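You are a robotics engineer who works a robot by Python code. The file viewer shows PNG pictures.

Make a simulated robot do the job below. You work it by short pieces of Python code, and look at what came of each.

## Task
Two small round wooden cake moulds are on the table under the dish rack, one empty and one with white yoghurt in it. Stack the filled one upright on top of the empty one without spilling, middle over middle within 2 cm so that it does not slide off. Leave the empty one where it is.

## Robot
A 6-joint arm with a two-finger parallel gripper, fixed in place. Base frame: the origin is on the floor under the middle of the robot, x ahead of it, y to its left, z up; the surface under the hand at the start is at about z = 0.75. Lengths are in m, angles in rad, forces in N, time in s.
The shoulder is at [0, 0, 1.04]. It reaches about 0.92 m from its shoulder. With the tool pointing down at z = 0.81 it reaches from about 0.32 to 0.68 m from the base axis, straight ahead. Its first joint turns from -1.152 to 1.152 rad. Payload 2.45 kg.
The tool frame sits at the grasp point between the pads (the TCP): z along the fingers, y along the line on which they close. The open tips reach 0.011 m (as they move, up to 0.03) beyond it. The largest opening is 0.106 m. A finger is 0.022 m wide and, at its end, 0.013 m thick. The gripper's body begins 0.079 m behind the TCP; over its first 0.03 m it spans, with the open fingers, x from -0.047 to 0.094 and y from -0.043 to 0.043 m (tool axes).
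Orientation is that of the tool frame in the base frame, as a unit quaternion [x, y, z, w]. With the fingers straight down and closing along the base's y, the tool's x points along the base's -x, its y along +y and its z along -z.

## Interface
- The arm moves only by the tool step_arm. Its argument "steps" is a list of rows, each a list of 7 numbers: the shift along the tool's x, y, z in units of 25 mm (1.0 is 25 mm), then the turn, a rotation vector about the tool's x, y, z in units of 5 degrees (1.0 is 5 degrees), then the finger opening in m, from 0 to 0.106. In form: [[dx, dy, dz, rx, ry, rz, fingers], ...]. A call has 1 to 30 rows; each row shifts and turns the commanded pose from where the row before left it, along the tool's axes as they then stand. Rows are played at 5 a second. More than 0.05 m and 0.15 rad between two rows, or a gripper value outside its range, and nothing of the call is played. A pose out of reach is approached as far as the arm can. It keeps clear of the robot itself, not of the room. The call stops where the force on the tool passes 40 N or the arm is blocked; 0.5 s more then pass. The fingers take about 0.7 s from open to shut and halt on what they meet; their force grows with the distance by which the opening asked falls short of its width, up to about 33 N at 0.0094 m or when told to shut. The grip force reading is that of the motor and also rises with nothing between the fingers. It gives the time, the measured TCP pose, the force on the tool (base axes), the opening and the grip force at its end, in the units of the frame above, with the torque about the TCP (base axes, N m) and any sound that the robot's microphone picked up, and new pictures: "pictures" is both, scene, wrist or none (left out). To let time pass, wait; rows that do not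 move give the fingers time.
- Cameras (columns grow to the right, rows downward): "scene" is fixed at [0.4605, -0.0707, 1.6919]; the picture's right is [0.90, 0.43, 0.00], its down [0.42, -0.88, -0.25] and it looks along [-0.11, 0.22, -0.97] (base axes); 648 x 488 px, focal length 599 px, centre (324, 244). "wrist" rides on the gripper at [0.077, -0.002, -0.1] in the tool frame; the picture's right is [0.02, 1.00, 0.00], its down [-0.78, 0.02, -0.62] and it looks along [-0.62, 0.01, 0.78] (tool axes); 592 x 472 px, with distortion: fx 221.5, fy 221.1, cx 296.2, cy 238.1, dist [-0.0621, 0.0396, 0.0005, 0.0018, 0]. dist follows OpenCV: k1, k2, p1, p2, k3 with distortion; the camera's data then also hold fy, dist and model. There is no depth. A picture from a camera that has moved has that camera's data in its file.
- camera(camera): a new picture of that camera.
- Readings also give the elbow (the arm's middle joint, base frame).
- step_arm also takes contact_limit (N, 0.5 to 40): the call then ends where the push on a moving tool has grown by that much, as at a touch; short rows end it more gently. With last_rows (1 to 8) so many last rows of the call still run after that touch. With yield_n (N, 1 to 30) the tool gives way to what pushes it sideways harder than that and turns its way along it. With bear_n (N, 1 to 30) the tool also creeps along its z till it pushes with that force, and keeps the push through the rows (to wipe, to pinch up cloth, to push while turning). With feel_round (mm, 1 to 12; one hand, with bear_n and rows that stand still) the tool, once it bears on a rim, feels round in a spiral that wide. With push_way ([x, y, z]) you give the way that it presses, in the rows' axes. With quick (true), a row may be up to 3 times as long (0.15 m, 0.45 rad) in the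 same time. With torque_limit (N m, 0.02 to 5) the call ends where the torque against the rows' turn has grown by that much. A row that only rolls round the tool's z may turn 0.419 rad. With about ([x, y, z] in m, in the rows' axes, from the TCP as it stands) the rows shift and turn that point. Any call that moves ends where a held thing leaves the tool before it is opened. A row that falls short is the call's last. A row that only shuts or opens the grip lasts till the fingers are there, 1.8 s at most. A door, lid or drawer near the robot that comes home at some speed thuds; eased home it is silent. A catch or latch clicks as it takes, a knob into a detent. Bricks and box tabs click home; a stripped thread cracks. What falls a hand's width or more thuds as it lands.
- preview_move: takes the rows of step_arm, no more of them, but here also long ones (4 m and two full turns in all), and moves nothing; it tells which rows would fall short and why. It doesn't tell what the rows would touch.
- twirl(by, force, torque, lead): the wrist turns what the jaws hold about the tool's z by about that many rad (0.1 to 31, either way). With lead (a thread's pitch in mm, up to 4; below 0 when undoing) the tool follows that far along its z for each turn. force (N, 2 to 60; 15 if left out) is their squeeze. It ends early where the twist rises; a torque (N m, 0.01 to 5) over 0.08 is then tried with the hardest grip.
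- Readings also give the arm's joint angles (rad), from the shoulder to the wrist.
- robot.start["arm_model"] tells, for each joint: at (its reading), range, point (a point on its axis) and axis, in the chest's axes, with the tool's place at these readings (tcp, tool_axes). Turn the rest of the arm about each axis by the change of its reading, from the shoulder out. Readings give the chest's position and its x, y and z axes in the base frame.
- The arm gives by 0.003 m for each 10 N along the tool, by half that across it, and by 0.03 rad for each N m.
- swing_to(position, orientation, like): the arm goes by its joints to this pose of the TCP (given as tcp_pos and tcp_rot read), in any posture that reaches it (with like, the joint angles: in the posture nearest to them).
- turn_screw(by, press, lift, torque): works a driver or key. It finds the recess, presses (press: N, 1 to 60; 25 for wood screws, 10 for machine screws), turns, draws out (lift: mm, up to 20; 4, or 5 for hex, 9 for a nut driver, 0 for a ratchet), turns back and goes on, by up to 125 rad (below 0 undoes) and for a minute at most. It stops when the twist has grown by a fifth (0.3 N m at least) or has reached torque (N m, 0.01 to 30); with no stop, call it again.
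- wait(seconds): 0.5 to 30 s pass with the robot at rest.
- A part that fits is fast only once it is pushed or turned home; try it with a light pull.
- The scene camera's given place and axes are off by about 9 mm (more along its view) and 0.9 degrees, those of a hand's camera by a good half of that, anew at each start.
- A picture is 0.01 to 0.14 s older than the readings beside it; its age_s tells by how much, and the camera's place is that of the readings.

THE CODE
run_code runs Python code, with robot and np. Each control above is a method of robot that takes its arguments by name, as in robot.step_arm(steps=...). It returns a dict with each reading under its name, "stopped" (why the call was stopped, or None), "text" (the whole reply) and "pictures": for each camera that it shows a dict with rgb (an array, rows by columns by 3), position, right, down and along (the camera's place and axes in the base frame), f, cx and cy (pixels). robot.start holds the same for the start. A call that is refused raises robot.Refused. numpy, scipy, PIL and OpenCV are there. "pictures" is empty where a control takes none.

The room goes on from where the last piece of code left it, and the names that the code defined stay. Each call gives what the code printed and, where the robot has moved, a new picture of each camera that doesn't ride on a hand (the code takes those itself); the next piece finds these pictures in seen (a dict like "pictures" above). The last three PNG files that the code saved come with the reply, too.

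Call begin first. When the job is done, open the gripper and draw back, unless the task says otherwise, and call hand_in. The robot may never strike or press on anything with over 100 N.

Request:
begin()

```text
The code runs in /workdir/runs/start0.
time_s: 0.0
tcp_pos: [0.305, 0.3193, 1.0325]
tcp_rot: [0.0, 1.0, 0.0, 0.0]
contact_force: [0.4, -0.8, -0.3]
moment: [0.0, 0.02, -0.02]
finger_gap: 0.1059
grasp_force: 0.2
joint angles: [-0.806, 0.213, 0.0, 1.871, 0.0, 1.571, 0.806]
elbow: [0.0457, 0.0479, 1.3478]
chest position: [0.0005, 0.0012, 1.0399]
chest axes: [[1.0, 0.0004, 0.0], [-0.0004, 1.0, 0.0], [0.0, 0.0, 1.0]]
at 0 s; pictures: scene
```

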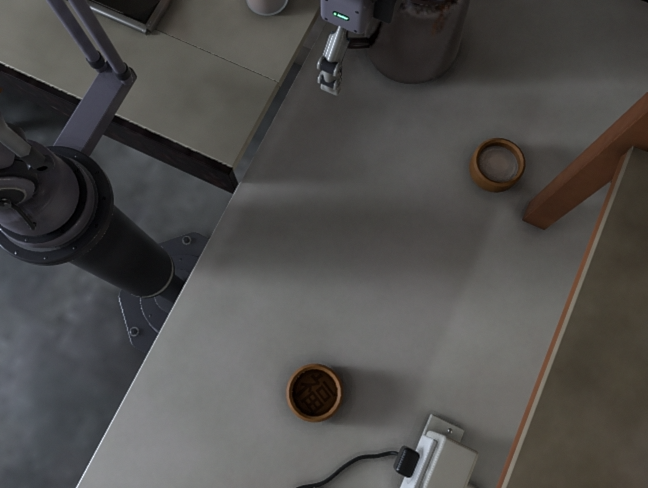

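```python
from PIL import Image
import cv2
print({k:v for k,v in robot.start.items() if k not in('pictures',)})
s=robot.start['pictures']['scene']
print({k:v for k,v in s.items() if k!='rgb'})
Image.fromarray(s['rgb']).resize((1296,976),Image.LANCZOS).save('s.png')
r=robot.camera(camera='wrist')
w=r['pictures']['wrist']
print({k:v for k,v in w.items() if k!='rgb'})
Image.fromarray(w['rgb']).resize((1184,944),Image.LANCZOS).save('w.png')
```

```text
{'stopped': None, 'text': 'time_s: 0.0\ntcp_pos: [0.305, 0.3193, 1.0325]\ntcp_rot: [0.0, 1.0, 0.0, 0.0]\ncontact_force: [0.4, -0.8, -0.3]\nmoment: [0.0, 0.02, -0.02]\nfinger_gap: 0.1059\ngrasp_force: 0.2\njoint angles: [-0.806, 0.213, 0.0, 1.871, 0.0, 1.571, 0.806]\nelbow: [0.0457, 0.0479, 1.3478]\nchest position: [0.0005, 0.0012, 1.0399]\nchest axes: [[1.0, 0.0004, 0.0], [-0.0004, 1.0, 0.0], [0.0, 0.0, 1.0]]', 'time_s': 0.0, 'tcp_pos': [0.305, 0.3193, 1.0325], 'tcp_rot': [0.0, 1.0, 0.0, 0.0], 'contact_force': [0.4, -0.8, -0.3], 'moment': [0.0, 0.02, -0.02], 'finger_gap': 0.1059, 'grasp_force': 0.2, 'joint angles': [-0.806, 0.213, 0.0, 1.871, 0.0, 1.571, 0.806], 'elbow': [0.0457, 0.0479, 1.3478], 'chest position': [0.0005, 0.0012, 1.0399], 'chest axes': [[1.0, 0.0004, 0.0], [-0.0004, 1.0, 0.0], [0.0, 0.0, 1.0]], 'arm_model': {'at': [-0.80687, 0.21345, 0.0, 1.87152, 0.0, 1.57062, 0.80652], 'range': [[-1.11701, 1.11701], [-0.90757, 1.46608], [0.0, 0.0], [0.48869, 2.9147], [-2.86234, 2.86234], [-2.00713, 2.00713], [-3.00197, 3.00197]], 'point': [[0.0, 0.0, -0.115], [0.0, 0.0, 0.0], [0.0137, 0.0143, 0.0915], [0.0457, 0.0477, 0.3049], [0.236, 0.2464, 0.2196], [0.3052, 0.3186, 0.2196], [0.3052, 0.3186, 0.1556]], 'axis': [[0.0, 0.0, -1.0], [0.0, 0.0, 0.0], [0.0, 0.0, 0.0], [0.0, 0.0, 0.0], [0.6917, 0.7222, 0.0], [-0.7221, 0.6917, -0.0001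], [0.0001, 0.0001, -1.0]], 'slides': [False, False, False, False, False, False, False], 'tcp': [0.3052, 0.3186, -0.0064], 'tool_axes': [[-1.0, -0.0004, -0.0001], [-0.0004, 1.0, 0.0001], [0.0001, 0.0001, -1.0]]}}
{'position': array([ 0.4605, -0.0707,  1.6919]), 'right': array([0.903 , 0.4296, 0.    ]), 'down': array([ 0.4164, -0.8755, -0.2452]), 'along': array([-0.1053,  0.2214, -0.9695]), 'f': 599.1, 'cx': 324.0, 'cy': 244.0, 'age_s': 0.104}
{'position': array([0.2293, 0.3164, 1.1335]), 'right': array([-0.0217,  0.9998, -0.0018]), 'down': array([0.7833, 0.0183, 0.6213]), 'along': array([ 0.6212,  0.0121, -0.7835]), 'f': 221.5, 'cx': 296.2, 'cy': 238.1, 'fy': 221.1, 'dist': array([-0.0621,  0.0396,  0.0005,  0.0018,  0.    ]), 'model': 'radial', 'age_s': 0.05}
at 0 s; pictures: s.png, w.png
```

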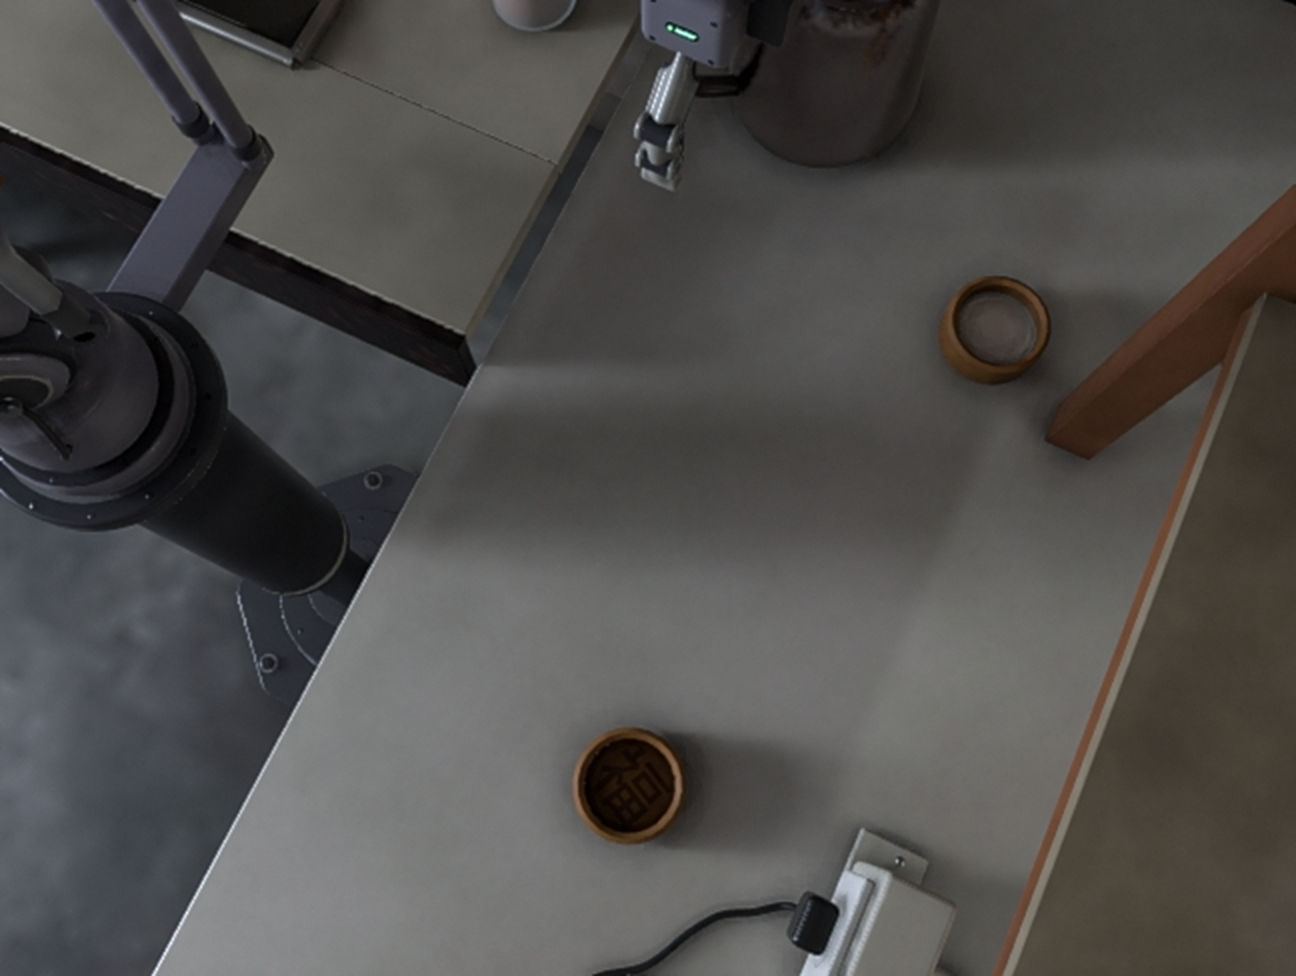

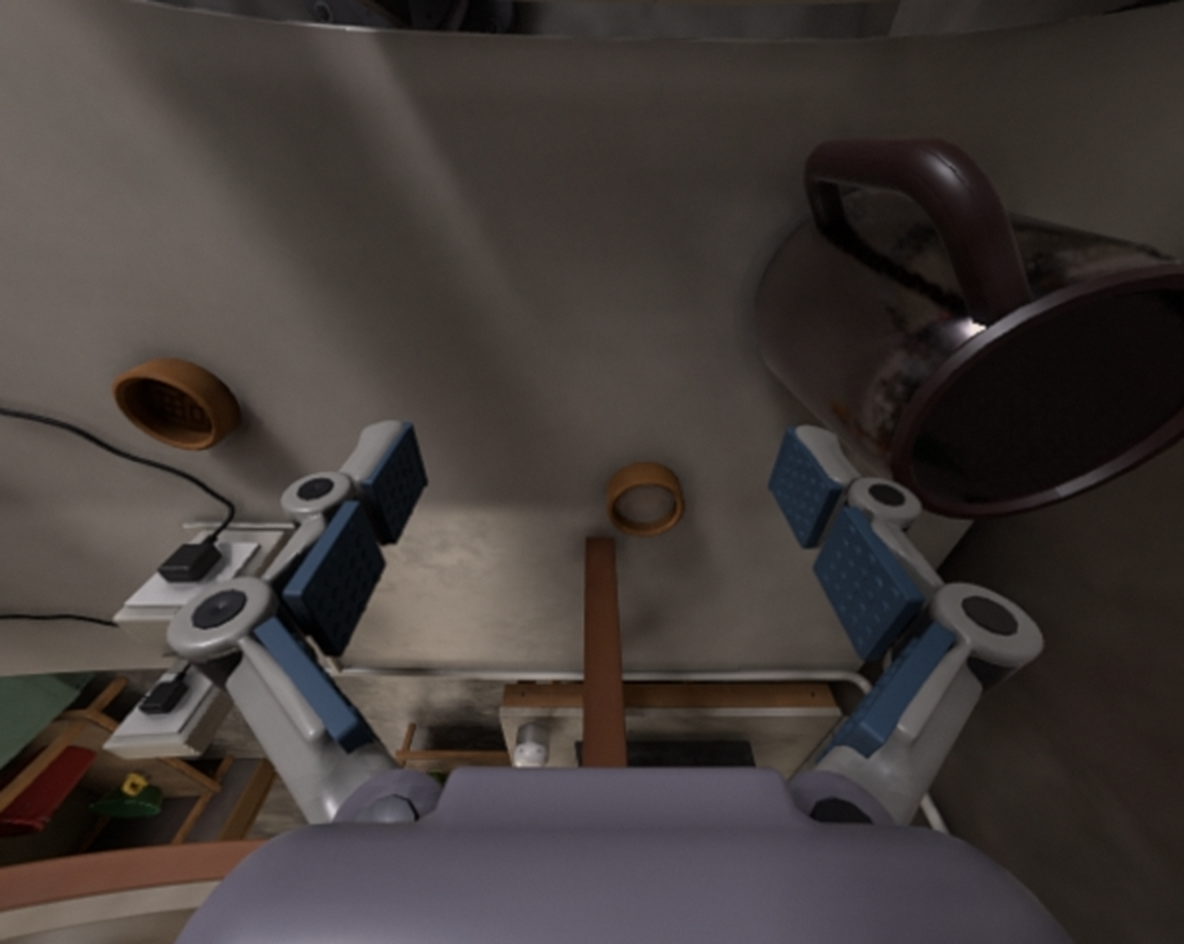

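```python
from scipy.spatial.transform import Rotation as R
def ray(c,u,v):
    if 'dist' in c:
        K=np.array([[c['f'],0,c['cx']],[0,c['fy'],c['cy']],[0,0,1]])
        x,y=cv2.undistortPointsIter(np.array([[[u,v]]],float),K,np.array(c['dist']),None,None,(3,100,1e-9))[0,0]
    else:
        x,y=(u-c['cx'])/c['f'],(v-c['cy'])/c['f']
    d=c['along']+x*c['right']+y*c['down']
    return np.array(c['position']),d/np.linalg.norm(d)
def onz(c,u,v,z):
    p,d=ray(c,u,v); return p+d*(z-p[2])/d[2]
def proj(c,P):
    P=np.atleast_2d(P)-c['position']
    Q=np.stack([P@c['right'],P@c['down'],P@c['along']],1)
    if 'dist' in c:
        K=np.array([[c['f'],0,c['cx']],[0,c['fy'],c['cy']],[0,0,1]])
        return cv2.projectPoints(Q,np.zeros(3),np.zeros(3),K,np.array(c['dist']))[0][:,0]
    return np.stack([Q[:,0]/Q[:,2]*c['f']+c['cx'],Q[:,1]/Q[:,2]*c['f']+c['cy']],1)
def tri(rs):
    A=np.zeros((3,3));b=np.zeros(3)
    for p,d in rs:
        M=np.eye(3)-np.outer(d,d);A+=M;b+=M@p
    X=np.linalg.solve(A,b)
    return X,[np.linalg.norm(np.cross(X-p,d)) for p,d in rs]
np.set_printoptions(precision=4,suppress=True)
s0=s;w0=w
print('filled',tri([ray(s,499.5,161),ray(w,323,253.5)]))
print('empty',tri([ray(s,314.5,393),ray(w,84,205)]))
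print('post foot',onz(s,523,219,.75),onz(s,544,229,.75),onz(w,293,269,.75),onz(w,307,269,.75))
for z in (1.0,1.1,1.2,1.3): print(z,onz(s,633,147,z),onz(s,499,487,z))
print('jug',onz(s,415,50,.75),onz(s,415,82,.75))
def crop(c,u,v,h,k,name,gain=1.0):
    im=c['rgb'].astype(float)*gain
    im=Image.fromarray(np.clip(im,0,255).astype('uint8')).crop((u-h,v-h,u+h,v+h)).resize((2*h*k,2*h*k),Image.BICUBIC)
    if name: im.save(name)
    return im
crop(s,498,165,50,8,'a.png',1.8);crop(s,314,393,50,8,'b.png',1.8)
Image.fromarray(np.clip(w['rgb']*1.8,0,255).astype('uint8')).resize((1184,944),Image.LANCZOS).save('w.png')
```

```text
filled (array([0.5587, 0.385 , 0.7742]), [np.float64(0.0037073550137629147), np.float64(0.003707355013762844)])
empty (array([ 0.443 , -0.0753,  0.7797]), [np.float64(0.003793794902412937), np.float64(0.00379379490241292)])
post foot [0.6346 0.3227 0.75  ] [0.6716 0.3214 0.75  ] [0.6318 0.3165 0.75  ] [0.631  0.3513 0.75  ]
1.0 [0.6786 0.3644 1.    ] [ 0.6724 -0.076   1.    ]
1.1 [0.647  0.3015 1.1   ] [ 0.6418 -0.0753  1.1   ]
1.2 [0.6155 0.2386 1.2   ] [ 0.6111 -0.0745  1.2   ]
1.3 [0.584  0.1758 1.3   ] [ 0.5805 -0.0737  1.3   ]
jug [0.3515 0.5326 0.75  ] [0.3763 0.4751 0.75  ]
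at 0 s; pictures: a.png, b.png, w.png
```

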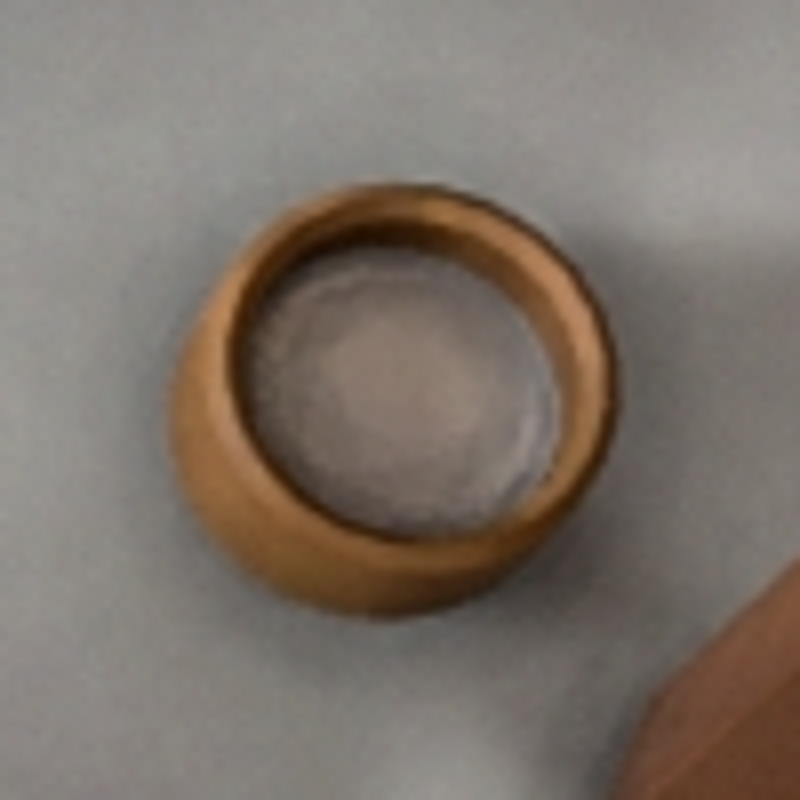

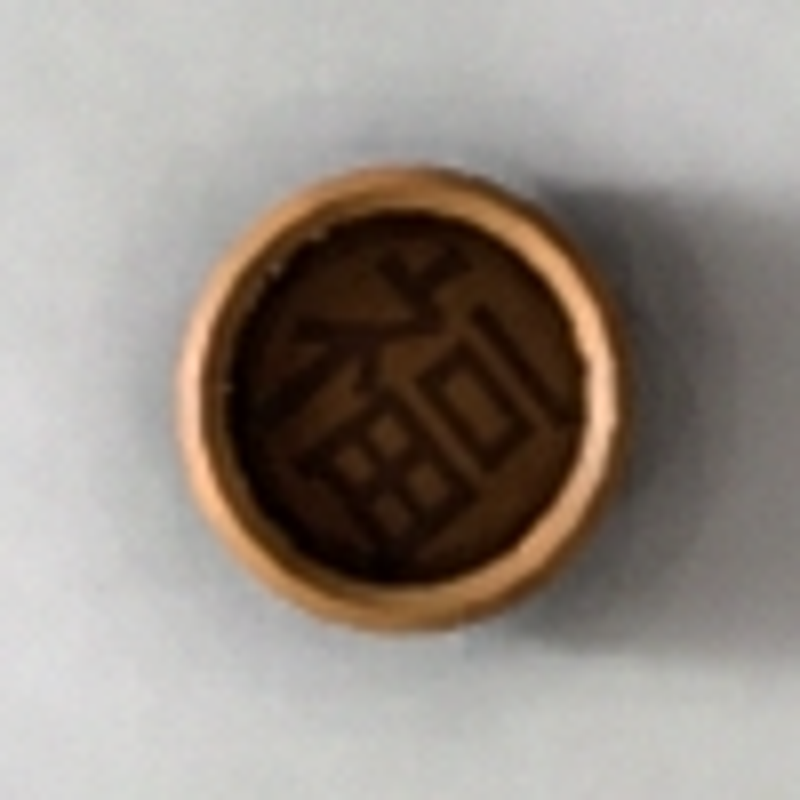

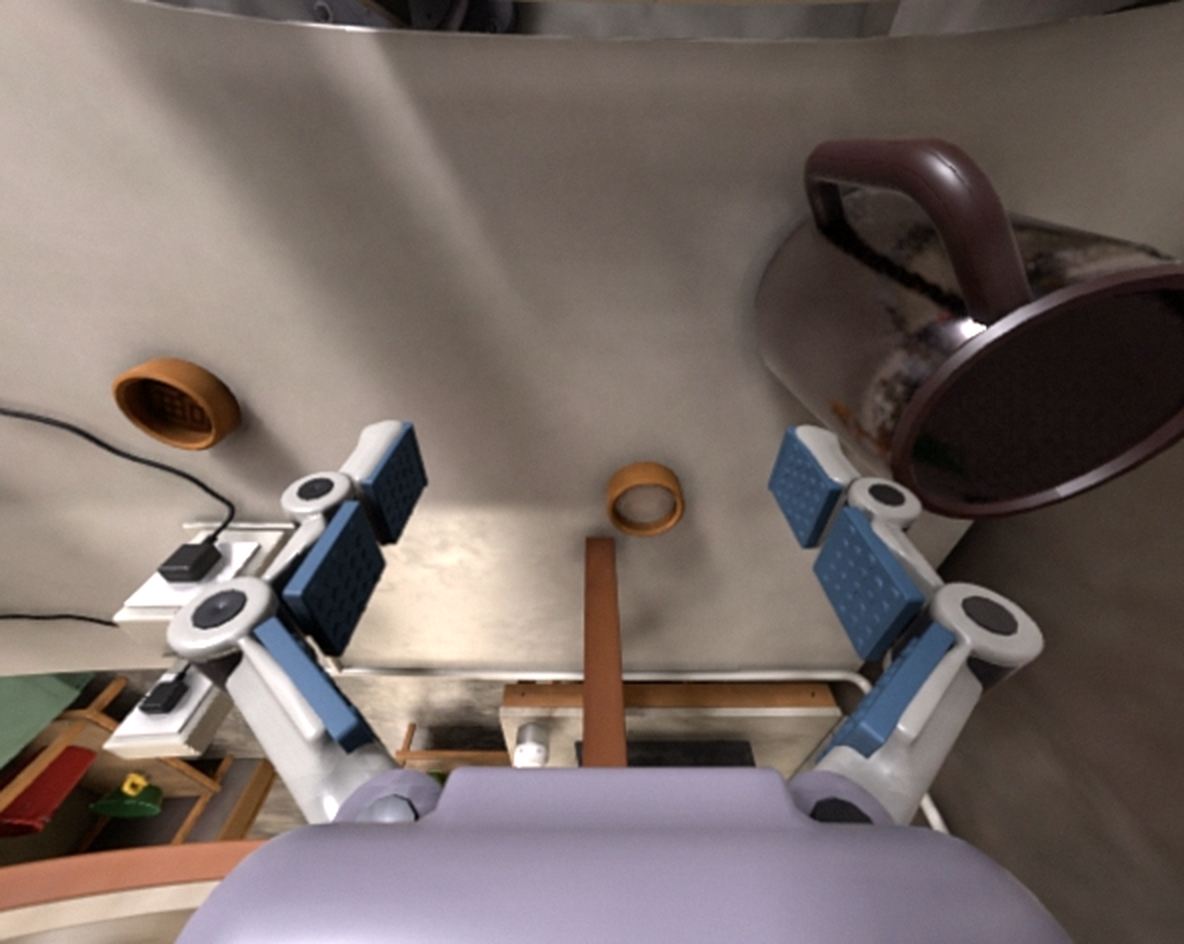

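```python
state={'r':robot.start}
def pose():
    r=state['r']; return np.array(r['tcp_pos']),R.from_quat(r['tcp_rot'])
DOWN=R.from_quat([0,1,0,0])
def ori(yaw=0,tilt=0):
    # tilt>0: fingers point outward (along yaw direction)
    return R.from_euler('z',yaw,degrees=True)*R.from_euler('y',-tilt,degrees=True)*DOWN
def rows_to(p0,R0,p1,R1,g,step=0.02,astep=4,n=None,smooth=False):
    p1=np.array(p1,float)
    rv=(R0.inv()*R1).as_rotvec()
    if n is None: n=max(1,int(np.ceil(max(np.linalg.norm(p1-p0)/step,np.degrees(np.linalg.norm(rv))/astep))))
    ts=np.linspace(0,1,n+1)
    if smooth: ts=0.5-0.5*np.cos(np.pi*ts)
    rows=[]
    for a,b in zip(ts[:-1],ts[1:]):
        Ra=R0*R.from_rotvec(rv*a)
        d=Ra.inv().apply((p1-p0)*(b-a))/0.025
        rows.append([*map(float,d),*map(float,np.degrees(rv*(b-a))/5),float(g)])
    return rows
def show(r):
    state['r']=r
    p,Rr=pose()
    print('t',r['time_s'],'p',p,'z-axis',Rr.apply([0,0,1]),'y-axis',Rr.apply([0,1,0]),'F',r['contact_force'],'M',r['moment'],'gap',r['finger_gap'],'gf',r['grasp_force'],'stop',r['stopped'],'q',r['joint angles'])
    extra=[l for l in r['text'].split('\n') if l.split(':')[0] not in('time_s','tcp_pos','tcp_rot','contact_force','moment','finger_gap','grasp_force','joint angles','elbow','chest position','chest axes')]
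    if extra: print(extra)
def go(p1,R1,g,step=0.02,astep=4,n=None,smooth=False,**kw):
    p0,R0=pose()
    rows=rows_to(p0,R0,p1,R1,g,step,astep,n,smooth)
    for i in range(0,len(rows),30):
        r=robot.step_arm(steps=rows[i:i+30],**kw); show(r)
        if r['stopped']: break
    return r
def prev(p1,R1,g=0.106):
    p0,R0=pose()
    return robot.preview_move(steps=rows_to(p0,R0,p1,R1,g,n=10))['text']
W=[]
def wpic(name='w.png',gain=1.6,rot=True):
    c=robot.camera(camera='wrist')['pictures']['wrist']; W.append(c)
    im=Image.fromarray(np.clip(c['rgb']*gain,0,255).astype('uint8')).resize((1184,944),Image.LANCZOS)
    im.save(name); print('wrist pic',len(W)-1); return c
print(prev([0.38,0.15,1.02],ori(0,0)))
go([0.38,0.15,1.02],ori(0,0),0.106)
wpic('w1.png')
print(prev([0.42,0.15,1.02],ori(0,40)))
```

```text
every row is in reach
t 2.5 p [0.3797 0.1494 1.0196] z-axis [-0.     0.002 -1.   ] y-axis [-0.002  1.     0.002] F [0.1, 0.3, -0.3] M [-0.02, -0.01, 0.02] gap 0.1059 gf 0.1 stop None q [-0.374, 0.129, 0.0, 1.936, 0.002, 1.571, 0.372]
["joints allow a turn about the tool's z of: [2.618, -3.316]"]
wrist pic 0
every row is in reach
at 2 s; pictures: scene, w1.png
```

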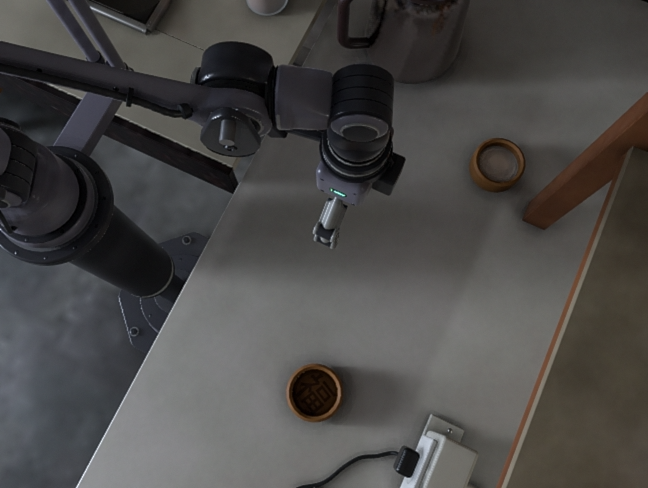

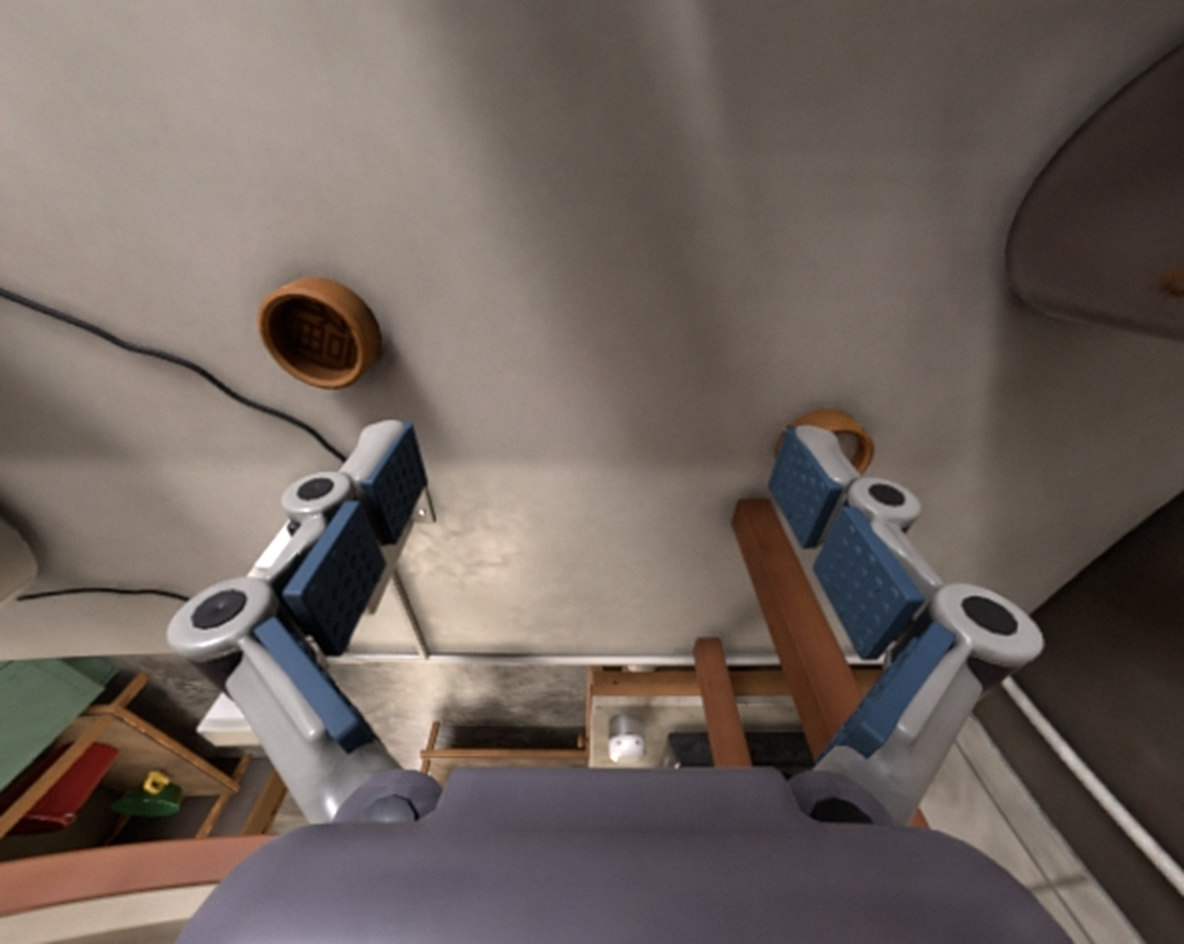

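```python
go([0.44,0.17,1.02],ori(15,45),0.106)
wpic('w1.png')
```

```text
t 5.4 p [0.44   0.1697 1.022 ] z-axis [ 0.6826  0.1815 -0.7078] y-axis [-0.2589  0.9659 -0.002 ] F [-0.9, 0.0, -0.5] M [-0.01, -0.01, 0.0] gap 0.1059 gf 0.0 stop None q [-0.424, -0.059, 0.0, 2.201, -0.159, 0.798, 0.223]
["joints allow a turn about the tool's z of: [2.793, -3.142]"]
wrist pic 1
at 5 s; pictures: scene, w1.png
```

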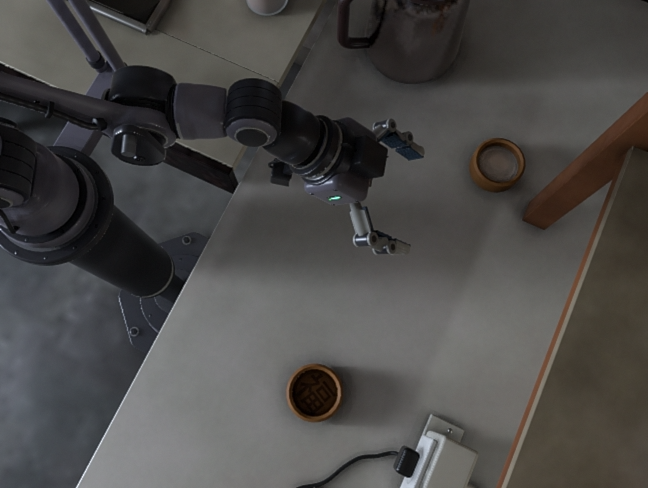

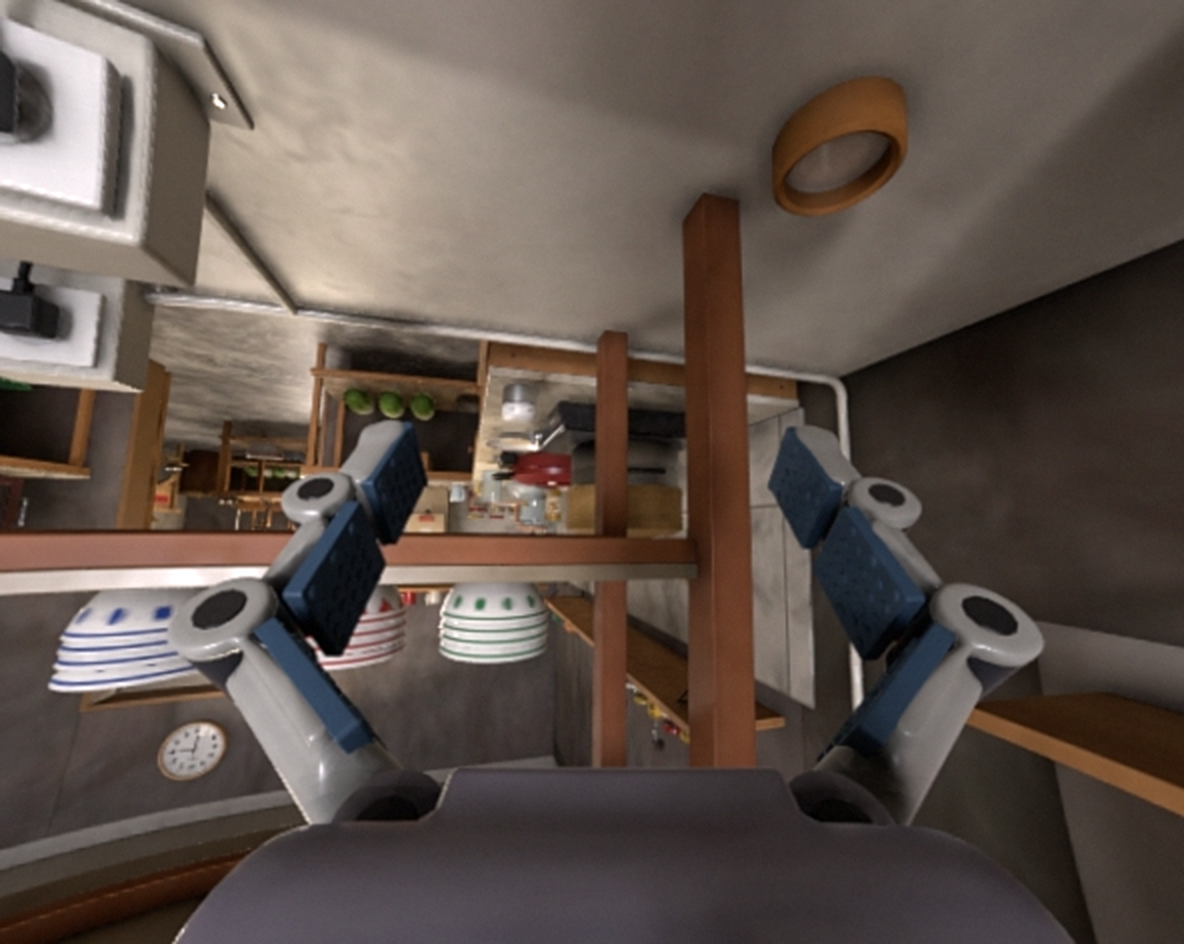

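```python
go([0.43,0.05,0.98],ori(5,15),0.106)
go([0.44,-0.075,0.88],ori(5,15),0.106)
wpic('w1.png')
go([0.44,-0.075,0.88],ori(50,0),0.106)
wpic('w2.png')
go([0.44,-0.075,0.88],ori(-45,0),0.106)
wpic('w3.png')
```

```text
t 7.5 p [0.4304 0.0504 0.981 ] z-axis [ 0.2569  0.0248 -0.9661] y-axis [-0.085   0.9964  0.003 ] F [0.3, -0.2, 0.1] M [0.0, 0.01, 0.04] gap 0.1059 gf 0.0 stop None q [-0.119, 0.098, 0.0, 2.129, -0.007, 1.309, 0.035]
["joints allow a turn about the tool's z of: [2.967, -2.967]"]
t 9.8 p [ 0.4414 -0.0738  0.879 ] z-axis [ 0.259   0.0251 -0.9656] y-axis [-0.087   0.9962  0.0026] F [0.2, 0.5, 0.1] M [-0.01, 0.02, 0.01] gap 0.1059 gf 0.0 stop None q [0.206, 0.391, 0.0, 2.503, 0.079, 1.321, -0.302]
["joints allow a turn about the tool's z of: [3.316, -2.618]"]
wrist pic 2
t 12.6 p [ 0.4387 -0.0745  0.8806] z-axis [-0.001  -0.0027 -1.    ] y-axis [-0.7667  0.6421 -0.001 ] F [0.1, -0.2, -1.3] M [0.01, -0.01, 0.0] gap 0.1059 gf 0.0 stop None q [0.169, 0.494, 0.0, 2.381, -0.002, 1.571, -1.042]
["joints allow a turn about the tool's z of: [4.014, -1.92]"]
wrist pic 3
t 17.8 p [ 0.4405 -0.0772  0.8798] z-axis [ 0.0045  0.0003 -1.    ] y-axis [0.7061 0.7081 0.0034] F [-0.1, -0.3, -0.1] M [0.02, 0.0, -0.01] gap 0.1059 gf 0.1 stop None q [0.175, 0.494, 0.0, 2.381, 0.002, 1.567, 0.611]
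["joints allow a turn about the tool's z of: [2.269, -3.491]"]
wrist pic 4
at 18 s; pictures: scene, w1.png, w2.png, w3.png
```

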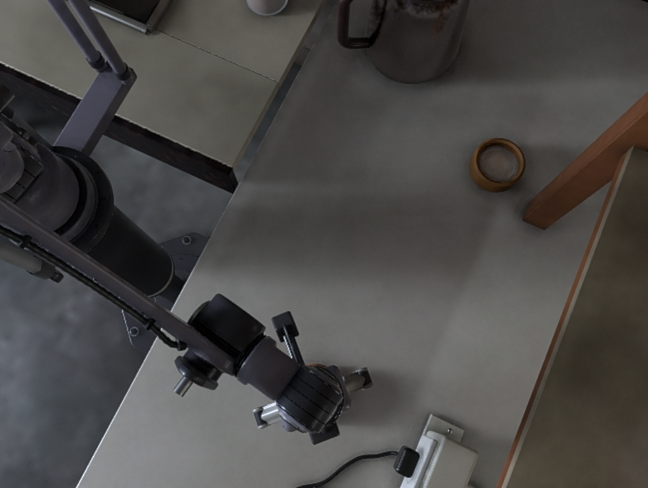

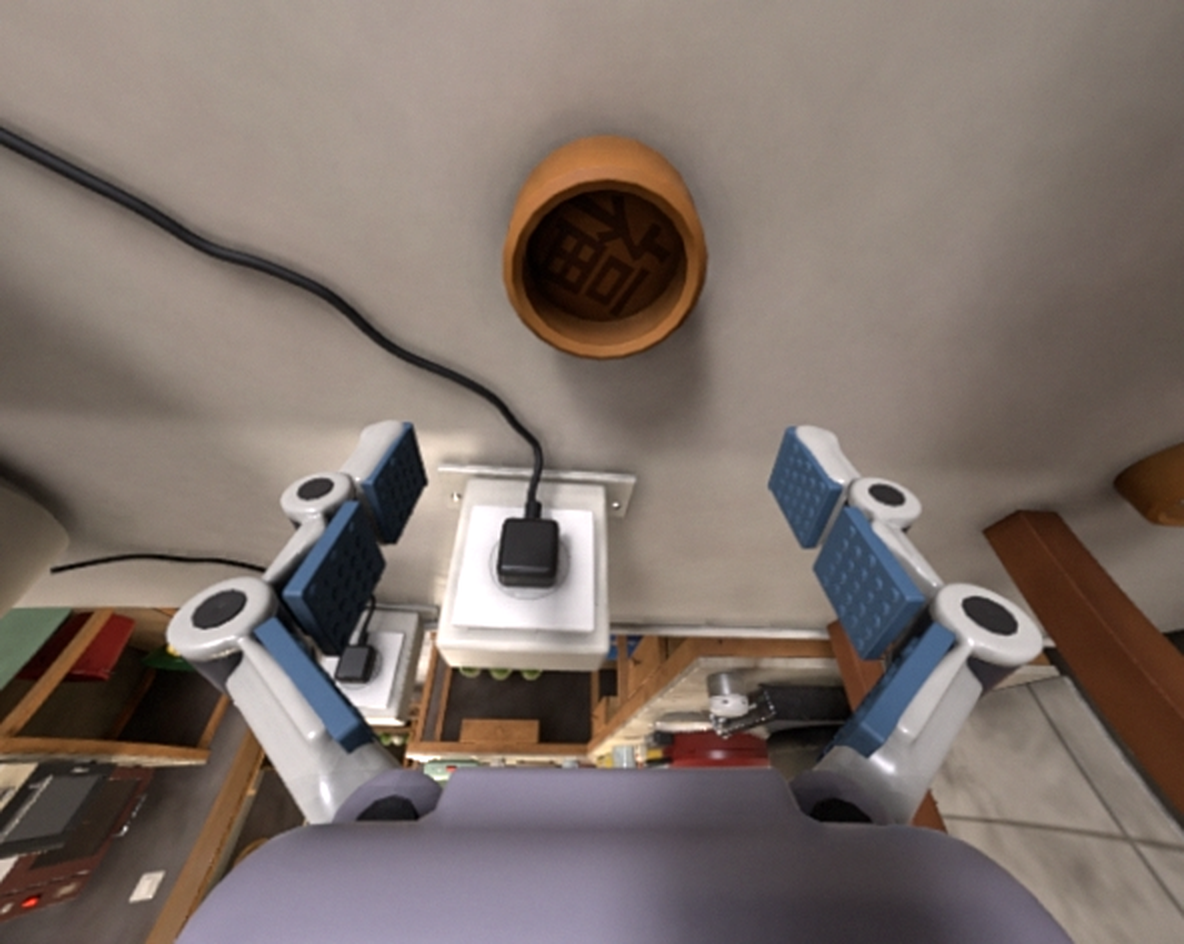

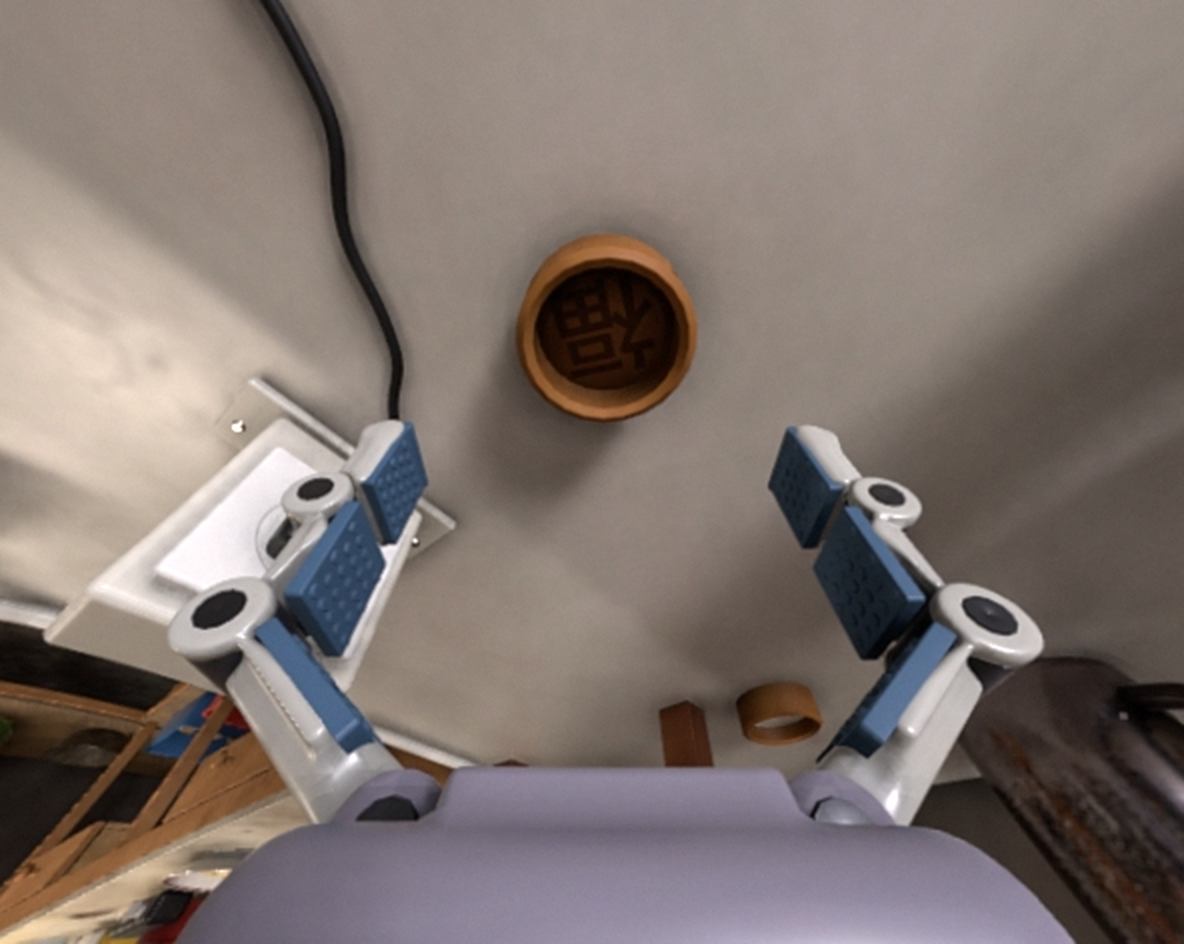

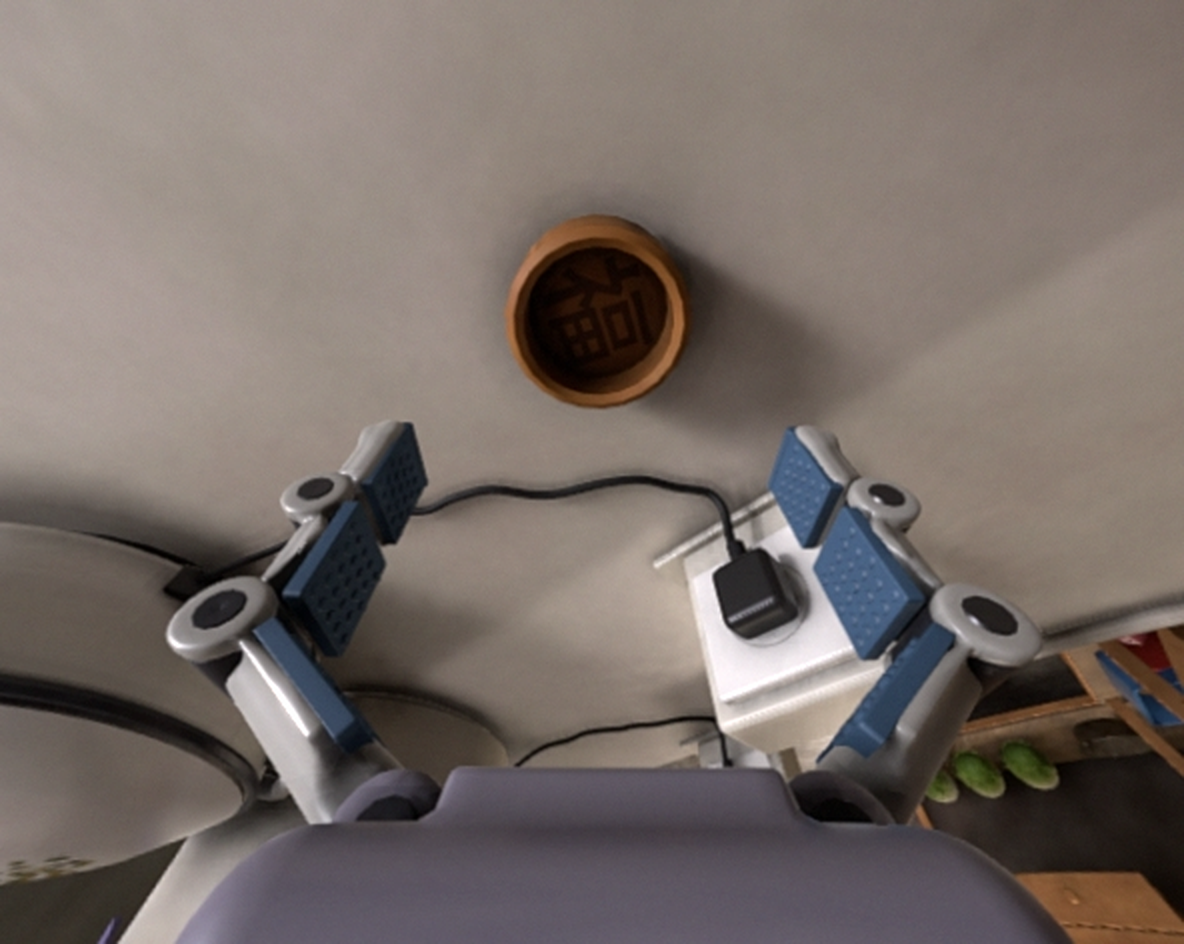

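```python
go([0.44,-0.03,0.90],ori(5,20),0.106)
wpic('w1.png')
go([0.46,0.25,0.90],ori(15,20),0.106)
wpic('w1.png')
print(prev([0.52,0.37,0.88],ori(10,20)))
print(prev([0.56,0.385,0.775],ori(10,20)))
go([0.52,0.36,0.88],ori(10,20),0.106,contact_limit=8)
wpic('w2.png')
```

```text
t 20.8 p [ 0.4402 -0.0294  0.8994] z-axis [ 0.3362  0.0282 -0.9414] y-axis [-0.0851  0.9964 -0.0006] F [0.5, -0.4, -0.2] M [0.0, 0.03, -0.01] gap 0.1059 gf 0.0 stop None q [0.098, 0.29, 0.0, 2.477, 0.063, 1.234, -0.194]
["joints allow a turn about the tool's z of: [3.142, -2.793]"]
wrist pic 5
t 24.2 p [0.4609 0.2505 0.8986] z-axis [ 0.3366  0.0835 -0.9379] y-axis [-0.255   0.9669 -0.0054] F [0.7, 0.5, -0.1] M [0.03, -0.01, 0.01] gap 0.1059 gf 0.0 stop None q [-0.543, 0.487, 0.0, 2.358, -0.11, 1.234, 0.302]
["joints allow a turn about the tool's z of: [2.618, -3.316]"]
wrist pic 6
every row is in reach
every row is in reach
t 29.6 p [0.519  0.3595 0.8823] z-axis [ 0.3348  0.061  -0.9403] y-axis [-0.1743  0.9847  0.0018] F [0.1, 0.4, 0.2] M [0.0, 0.02, 0.04] gap 0.1059 gf 0.0 stop None q [-0.661, 0.803, 0.0, 2.169, -0.168, 1.265, 0.511]
["joints allow a turn about the tool's z of: [2.443, -3.491]"]
wrist pic 7
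at 30 s; pictures: scene, w1.png, w2.png
```

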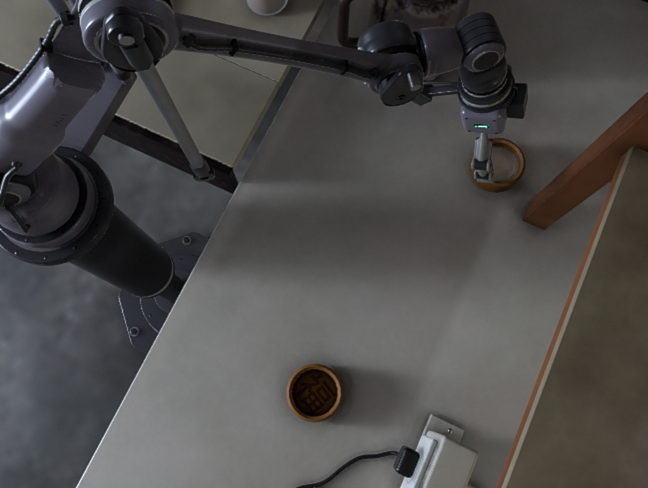

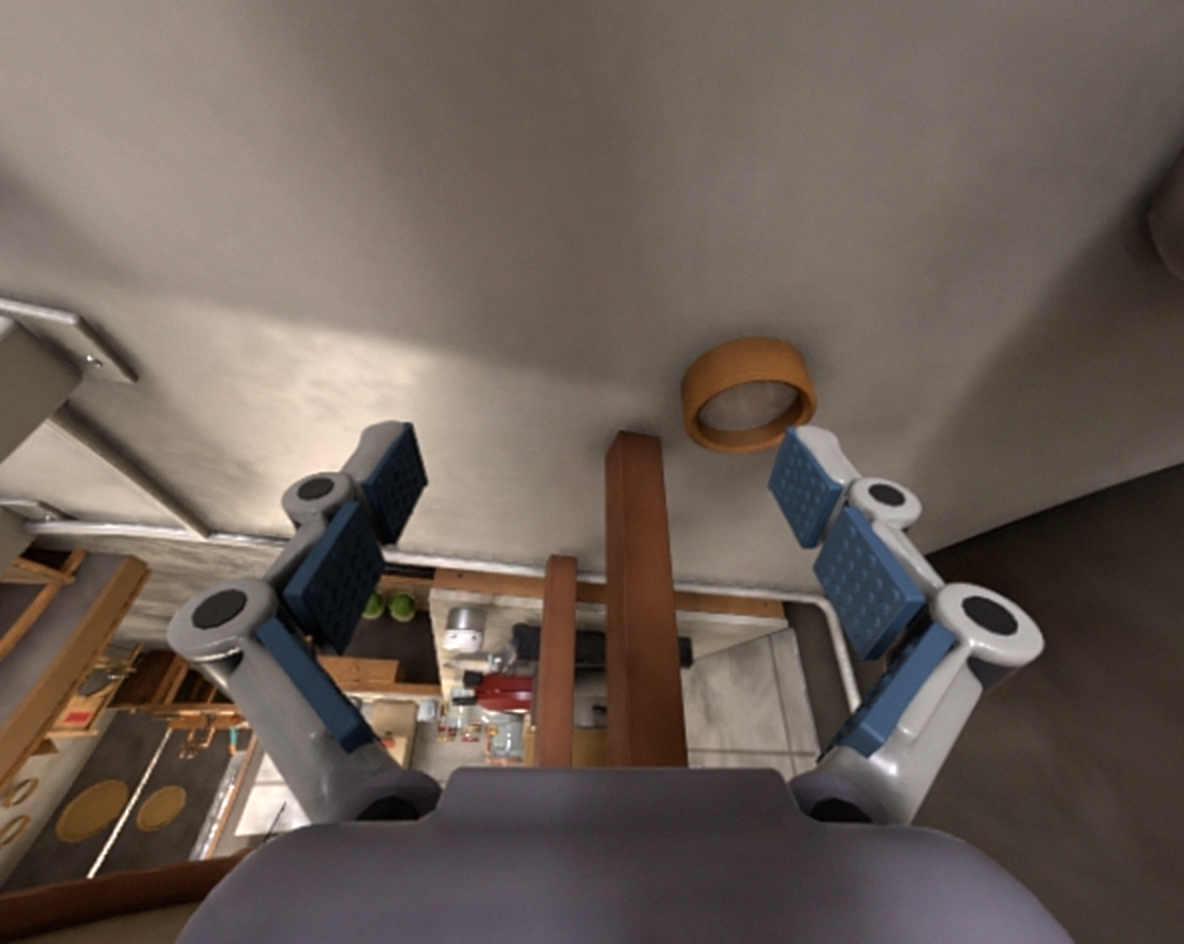

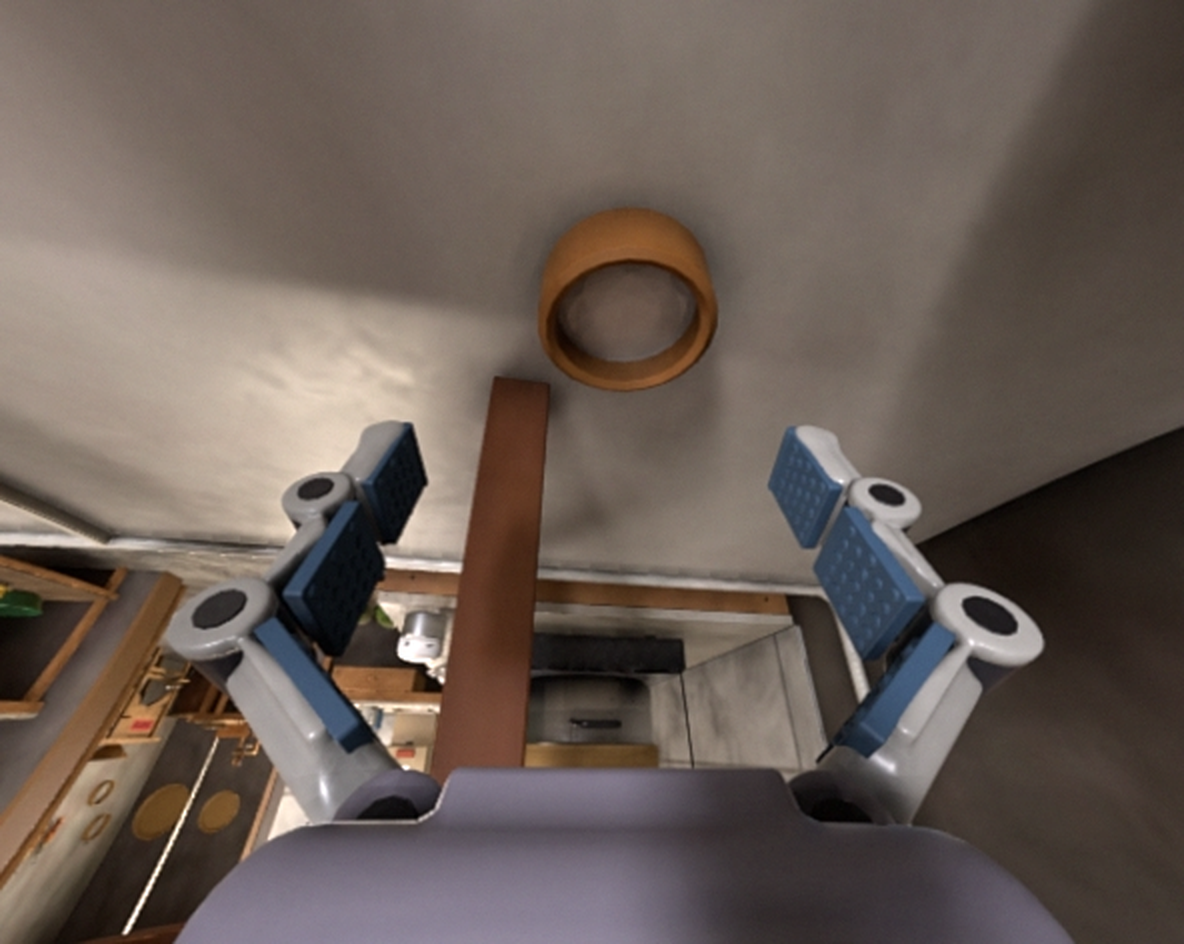

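```python
from scipy.optimize import least_squares
from scipy.spatial import ConvexHull
def outline(c,P,rad=0.07):
    uv=proj(c,P)[0]; dist=np.linalg.norm(np.array(P)-c['position'])
    k=4
    im=cv2.resize(c['rgb'],None,fx=k,fy=k,interpolation=cv2.INTER_CUBIC).astype(float)
    im=cv2.GaussianBlur(im,(0,0),2)
    sat=(im[...,0]-im[...,2])/(im[...,0]+im[...,2]+8)
    m=(sat>0.29).astype('uint8')
    n,lab,st,cen=cv2.connectedComponentsWithStats(m)
    best=None
    for i in range(1,n):
        if st[i,4]<1500: continue
        cc=np.array([st[i,0]+st[i,2]/2,st[i,1]+st[i,3]/2])/k
        d=np.linalg.norm(cc-uv)
        if best is None or d<best[0]: best=(d,i)
    cs,_=cv2.findContours((lab==best[1]).astype('uint8'),cv2.RETR_EXTERNAL,cv2.CHAIN_APPROX_NONE)
    pts=max(cs,key=len)[:,0].astype(float)
    pts=(pts+0.5)/k-0.5
    return pts[::max(1,len(pts)//80)]
E0=[0.443,-0.075,0.77];F0=[0.559,0.385,0.77]
obs=[('E',w0),('E',W[0]),('E',W[2]),('E',W[3]),('E',W[4]),('E',W[5]),('F',w0),('F',W[1]),('F',W[3]),('F',W[7])]
obs=[(n,c,outline(c,E0 if n=='E' else F0)) for n,c in obs]
def sheet(obs,extra=None,name='a.png'):
    tiles=[]
    for j,(n,c,pts) in enumerate(obs):
        cc=pts.mean(0);h=int(np.ptp(pts,axis=0).max()*0.65)+2
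        u0,v0=int(cc[0]-h),int(cc[1]-h)
        im=np.array(Image.fromarray(np.clip(c['rgb']*1.8,0,255).astype('uint8')).crop((u0,v0,u0+2*h,v0+2*h)).resize((320,320),Image.BICUBIC))
        k=320/(2*h)
        for p in pts: cv2.circle(im,(int((p[0]-u0+.5)*k),int((p[1]-v0+.5)*k)),1,(0,255,0),-1)
        if extra:
            for p in extra[j]: cv2.circle(im,(int((p[0]-u0+.5)*k),int((p[1]-v0+.5)*k)),0,(0,80,255),-1)
        tiles.append(im)
    while len(tiles)%4: tiles.append(np.zeros_like(tiles[0]))
    Image.fromarray(np.vstack([np.hstack(tiles[i:i+4]) for i in range(0,len(tiles),4)])).save(name)
sheet(obs)
print('handle',tri([ray(s0,343,40),ray(w0,410,80)]), tri([ray(s0,345,0),ray(w0,470,78)]))
print('jug base',[onz(w0,u,v,.75) for u,v in [(378,150),(400,110),(385,185)]])
```

```text
handle (array([0.2408, 0.4575, 0.8076]), [np.float64(0.0038848883726993687), np.float64(0.003884888372699276)]) (array([0.2349, 0.4772, 0.8852]), [np.float64(0.0018405517260040877), np.float64(0.0018405517260039936)])
jug base [array([0.3391, 0.4567, 0.75  ]), array([0.2781, 0.4758, 0.75  ]), array([0.4024, 0.4855, 0.75  ])]
at 30 s; pictures: a.png
```

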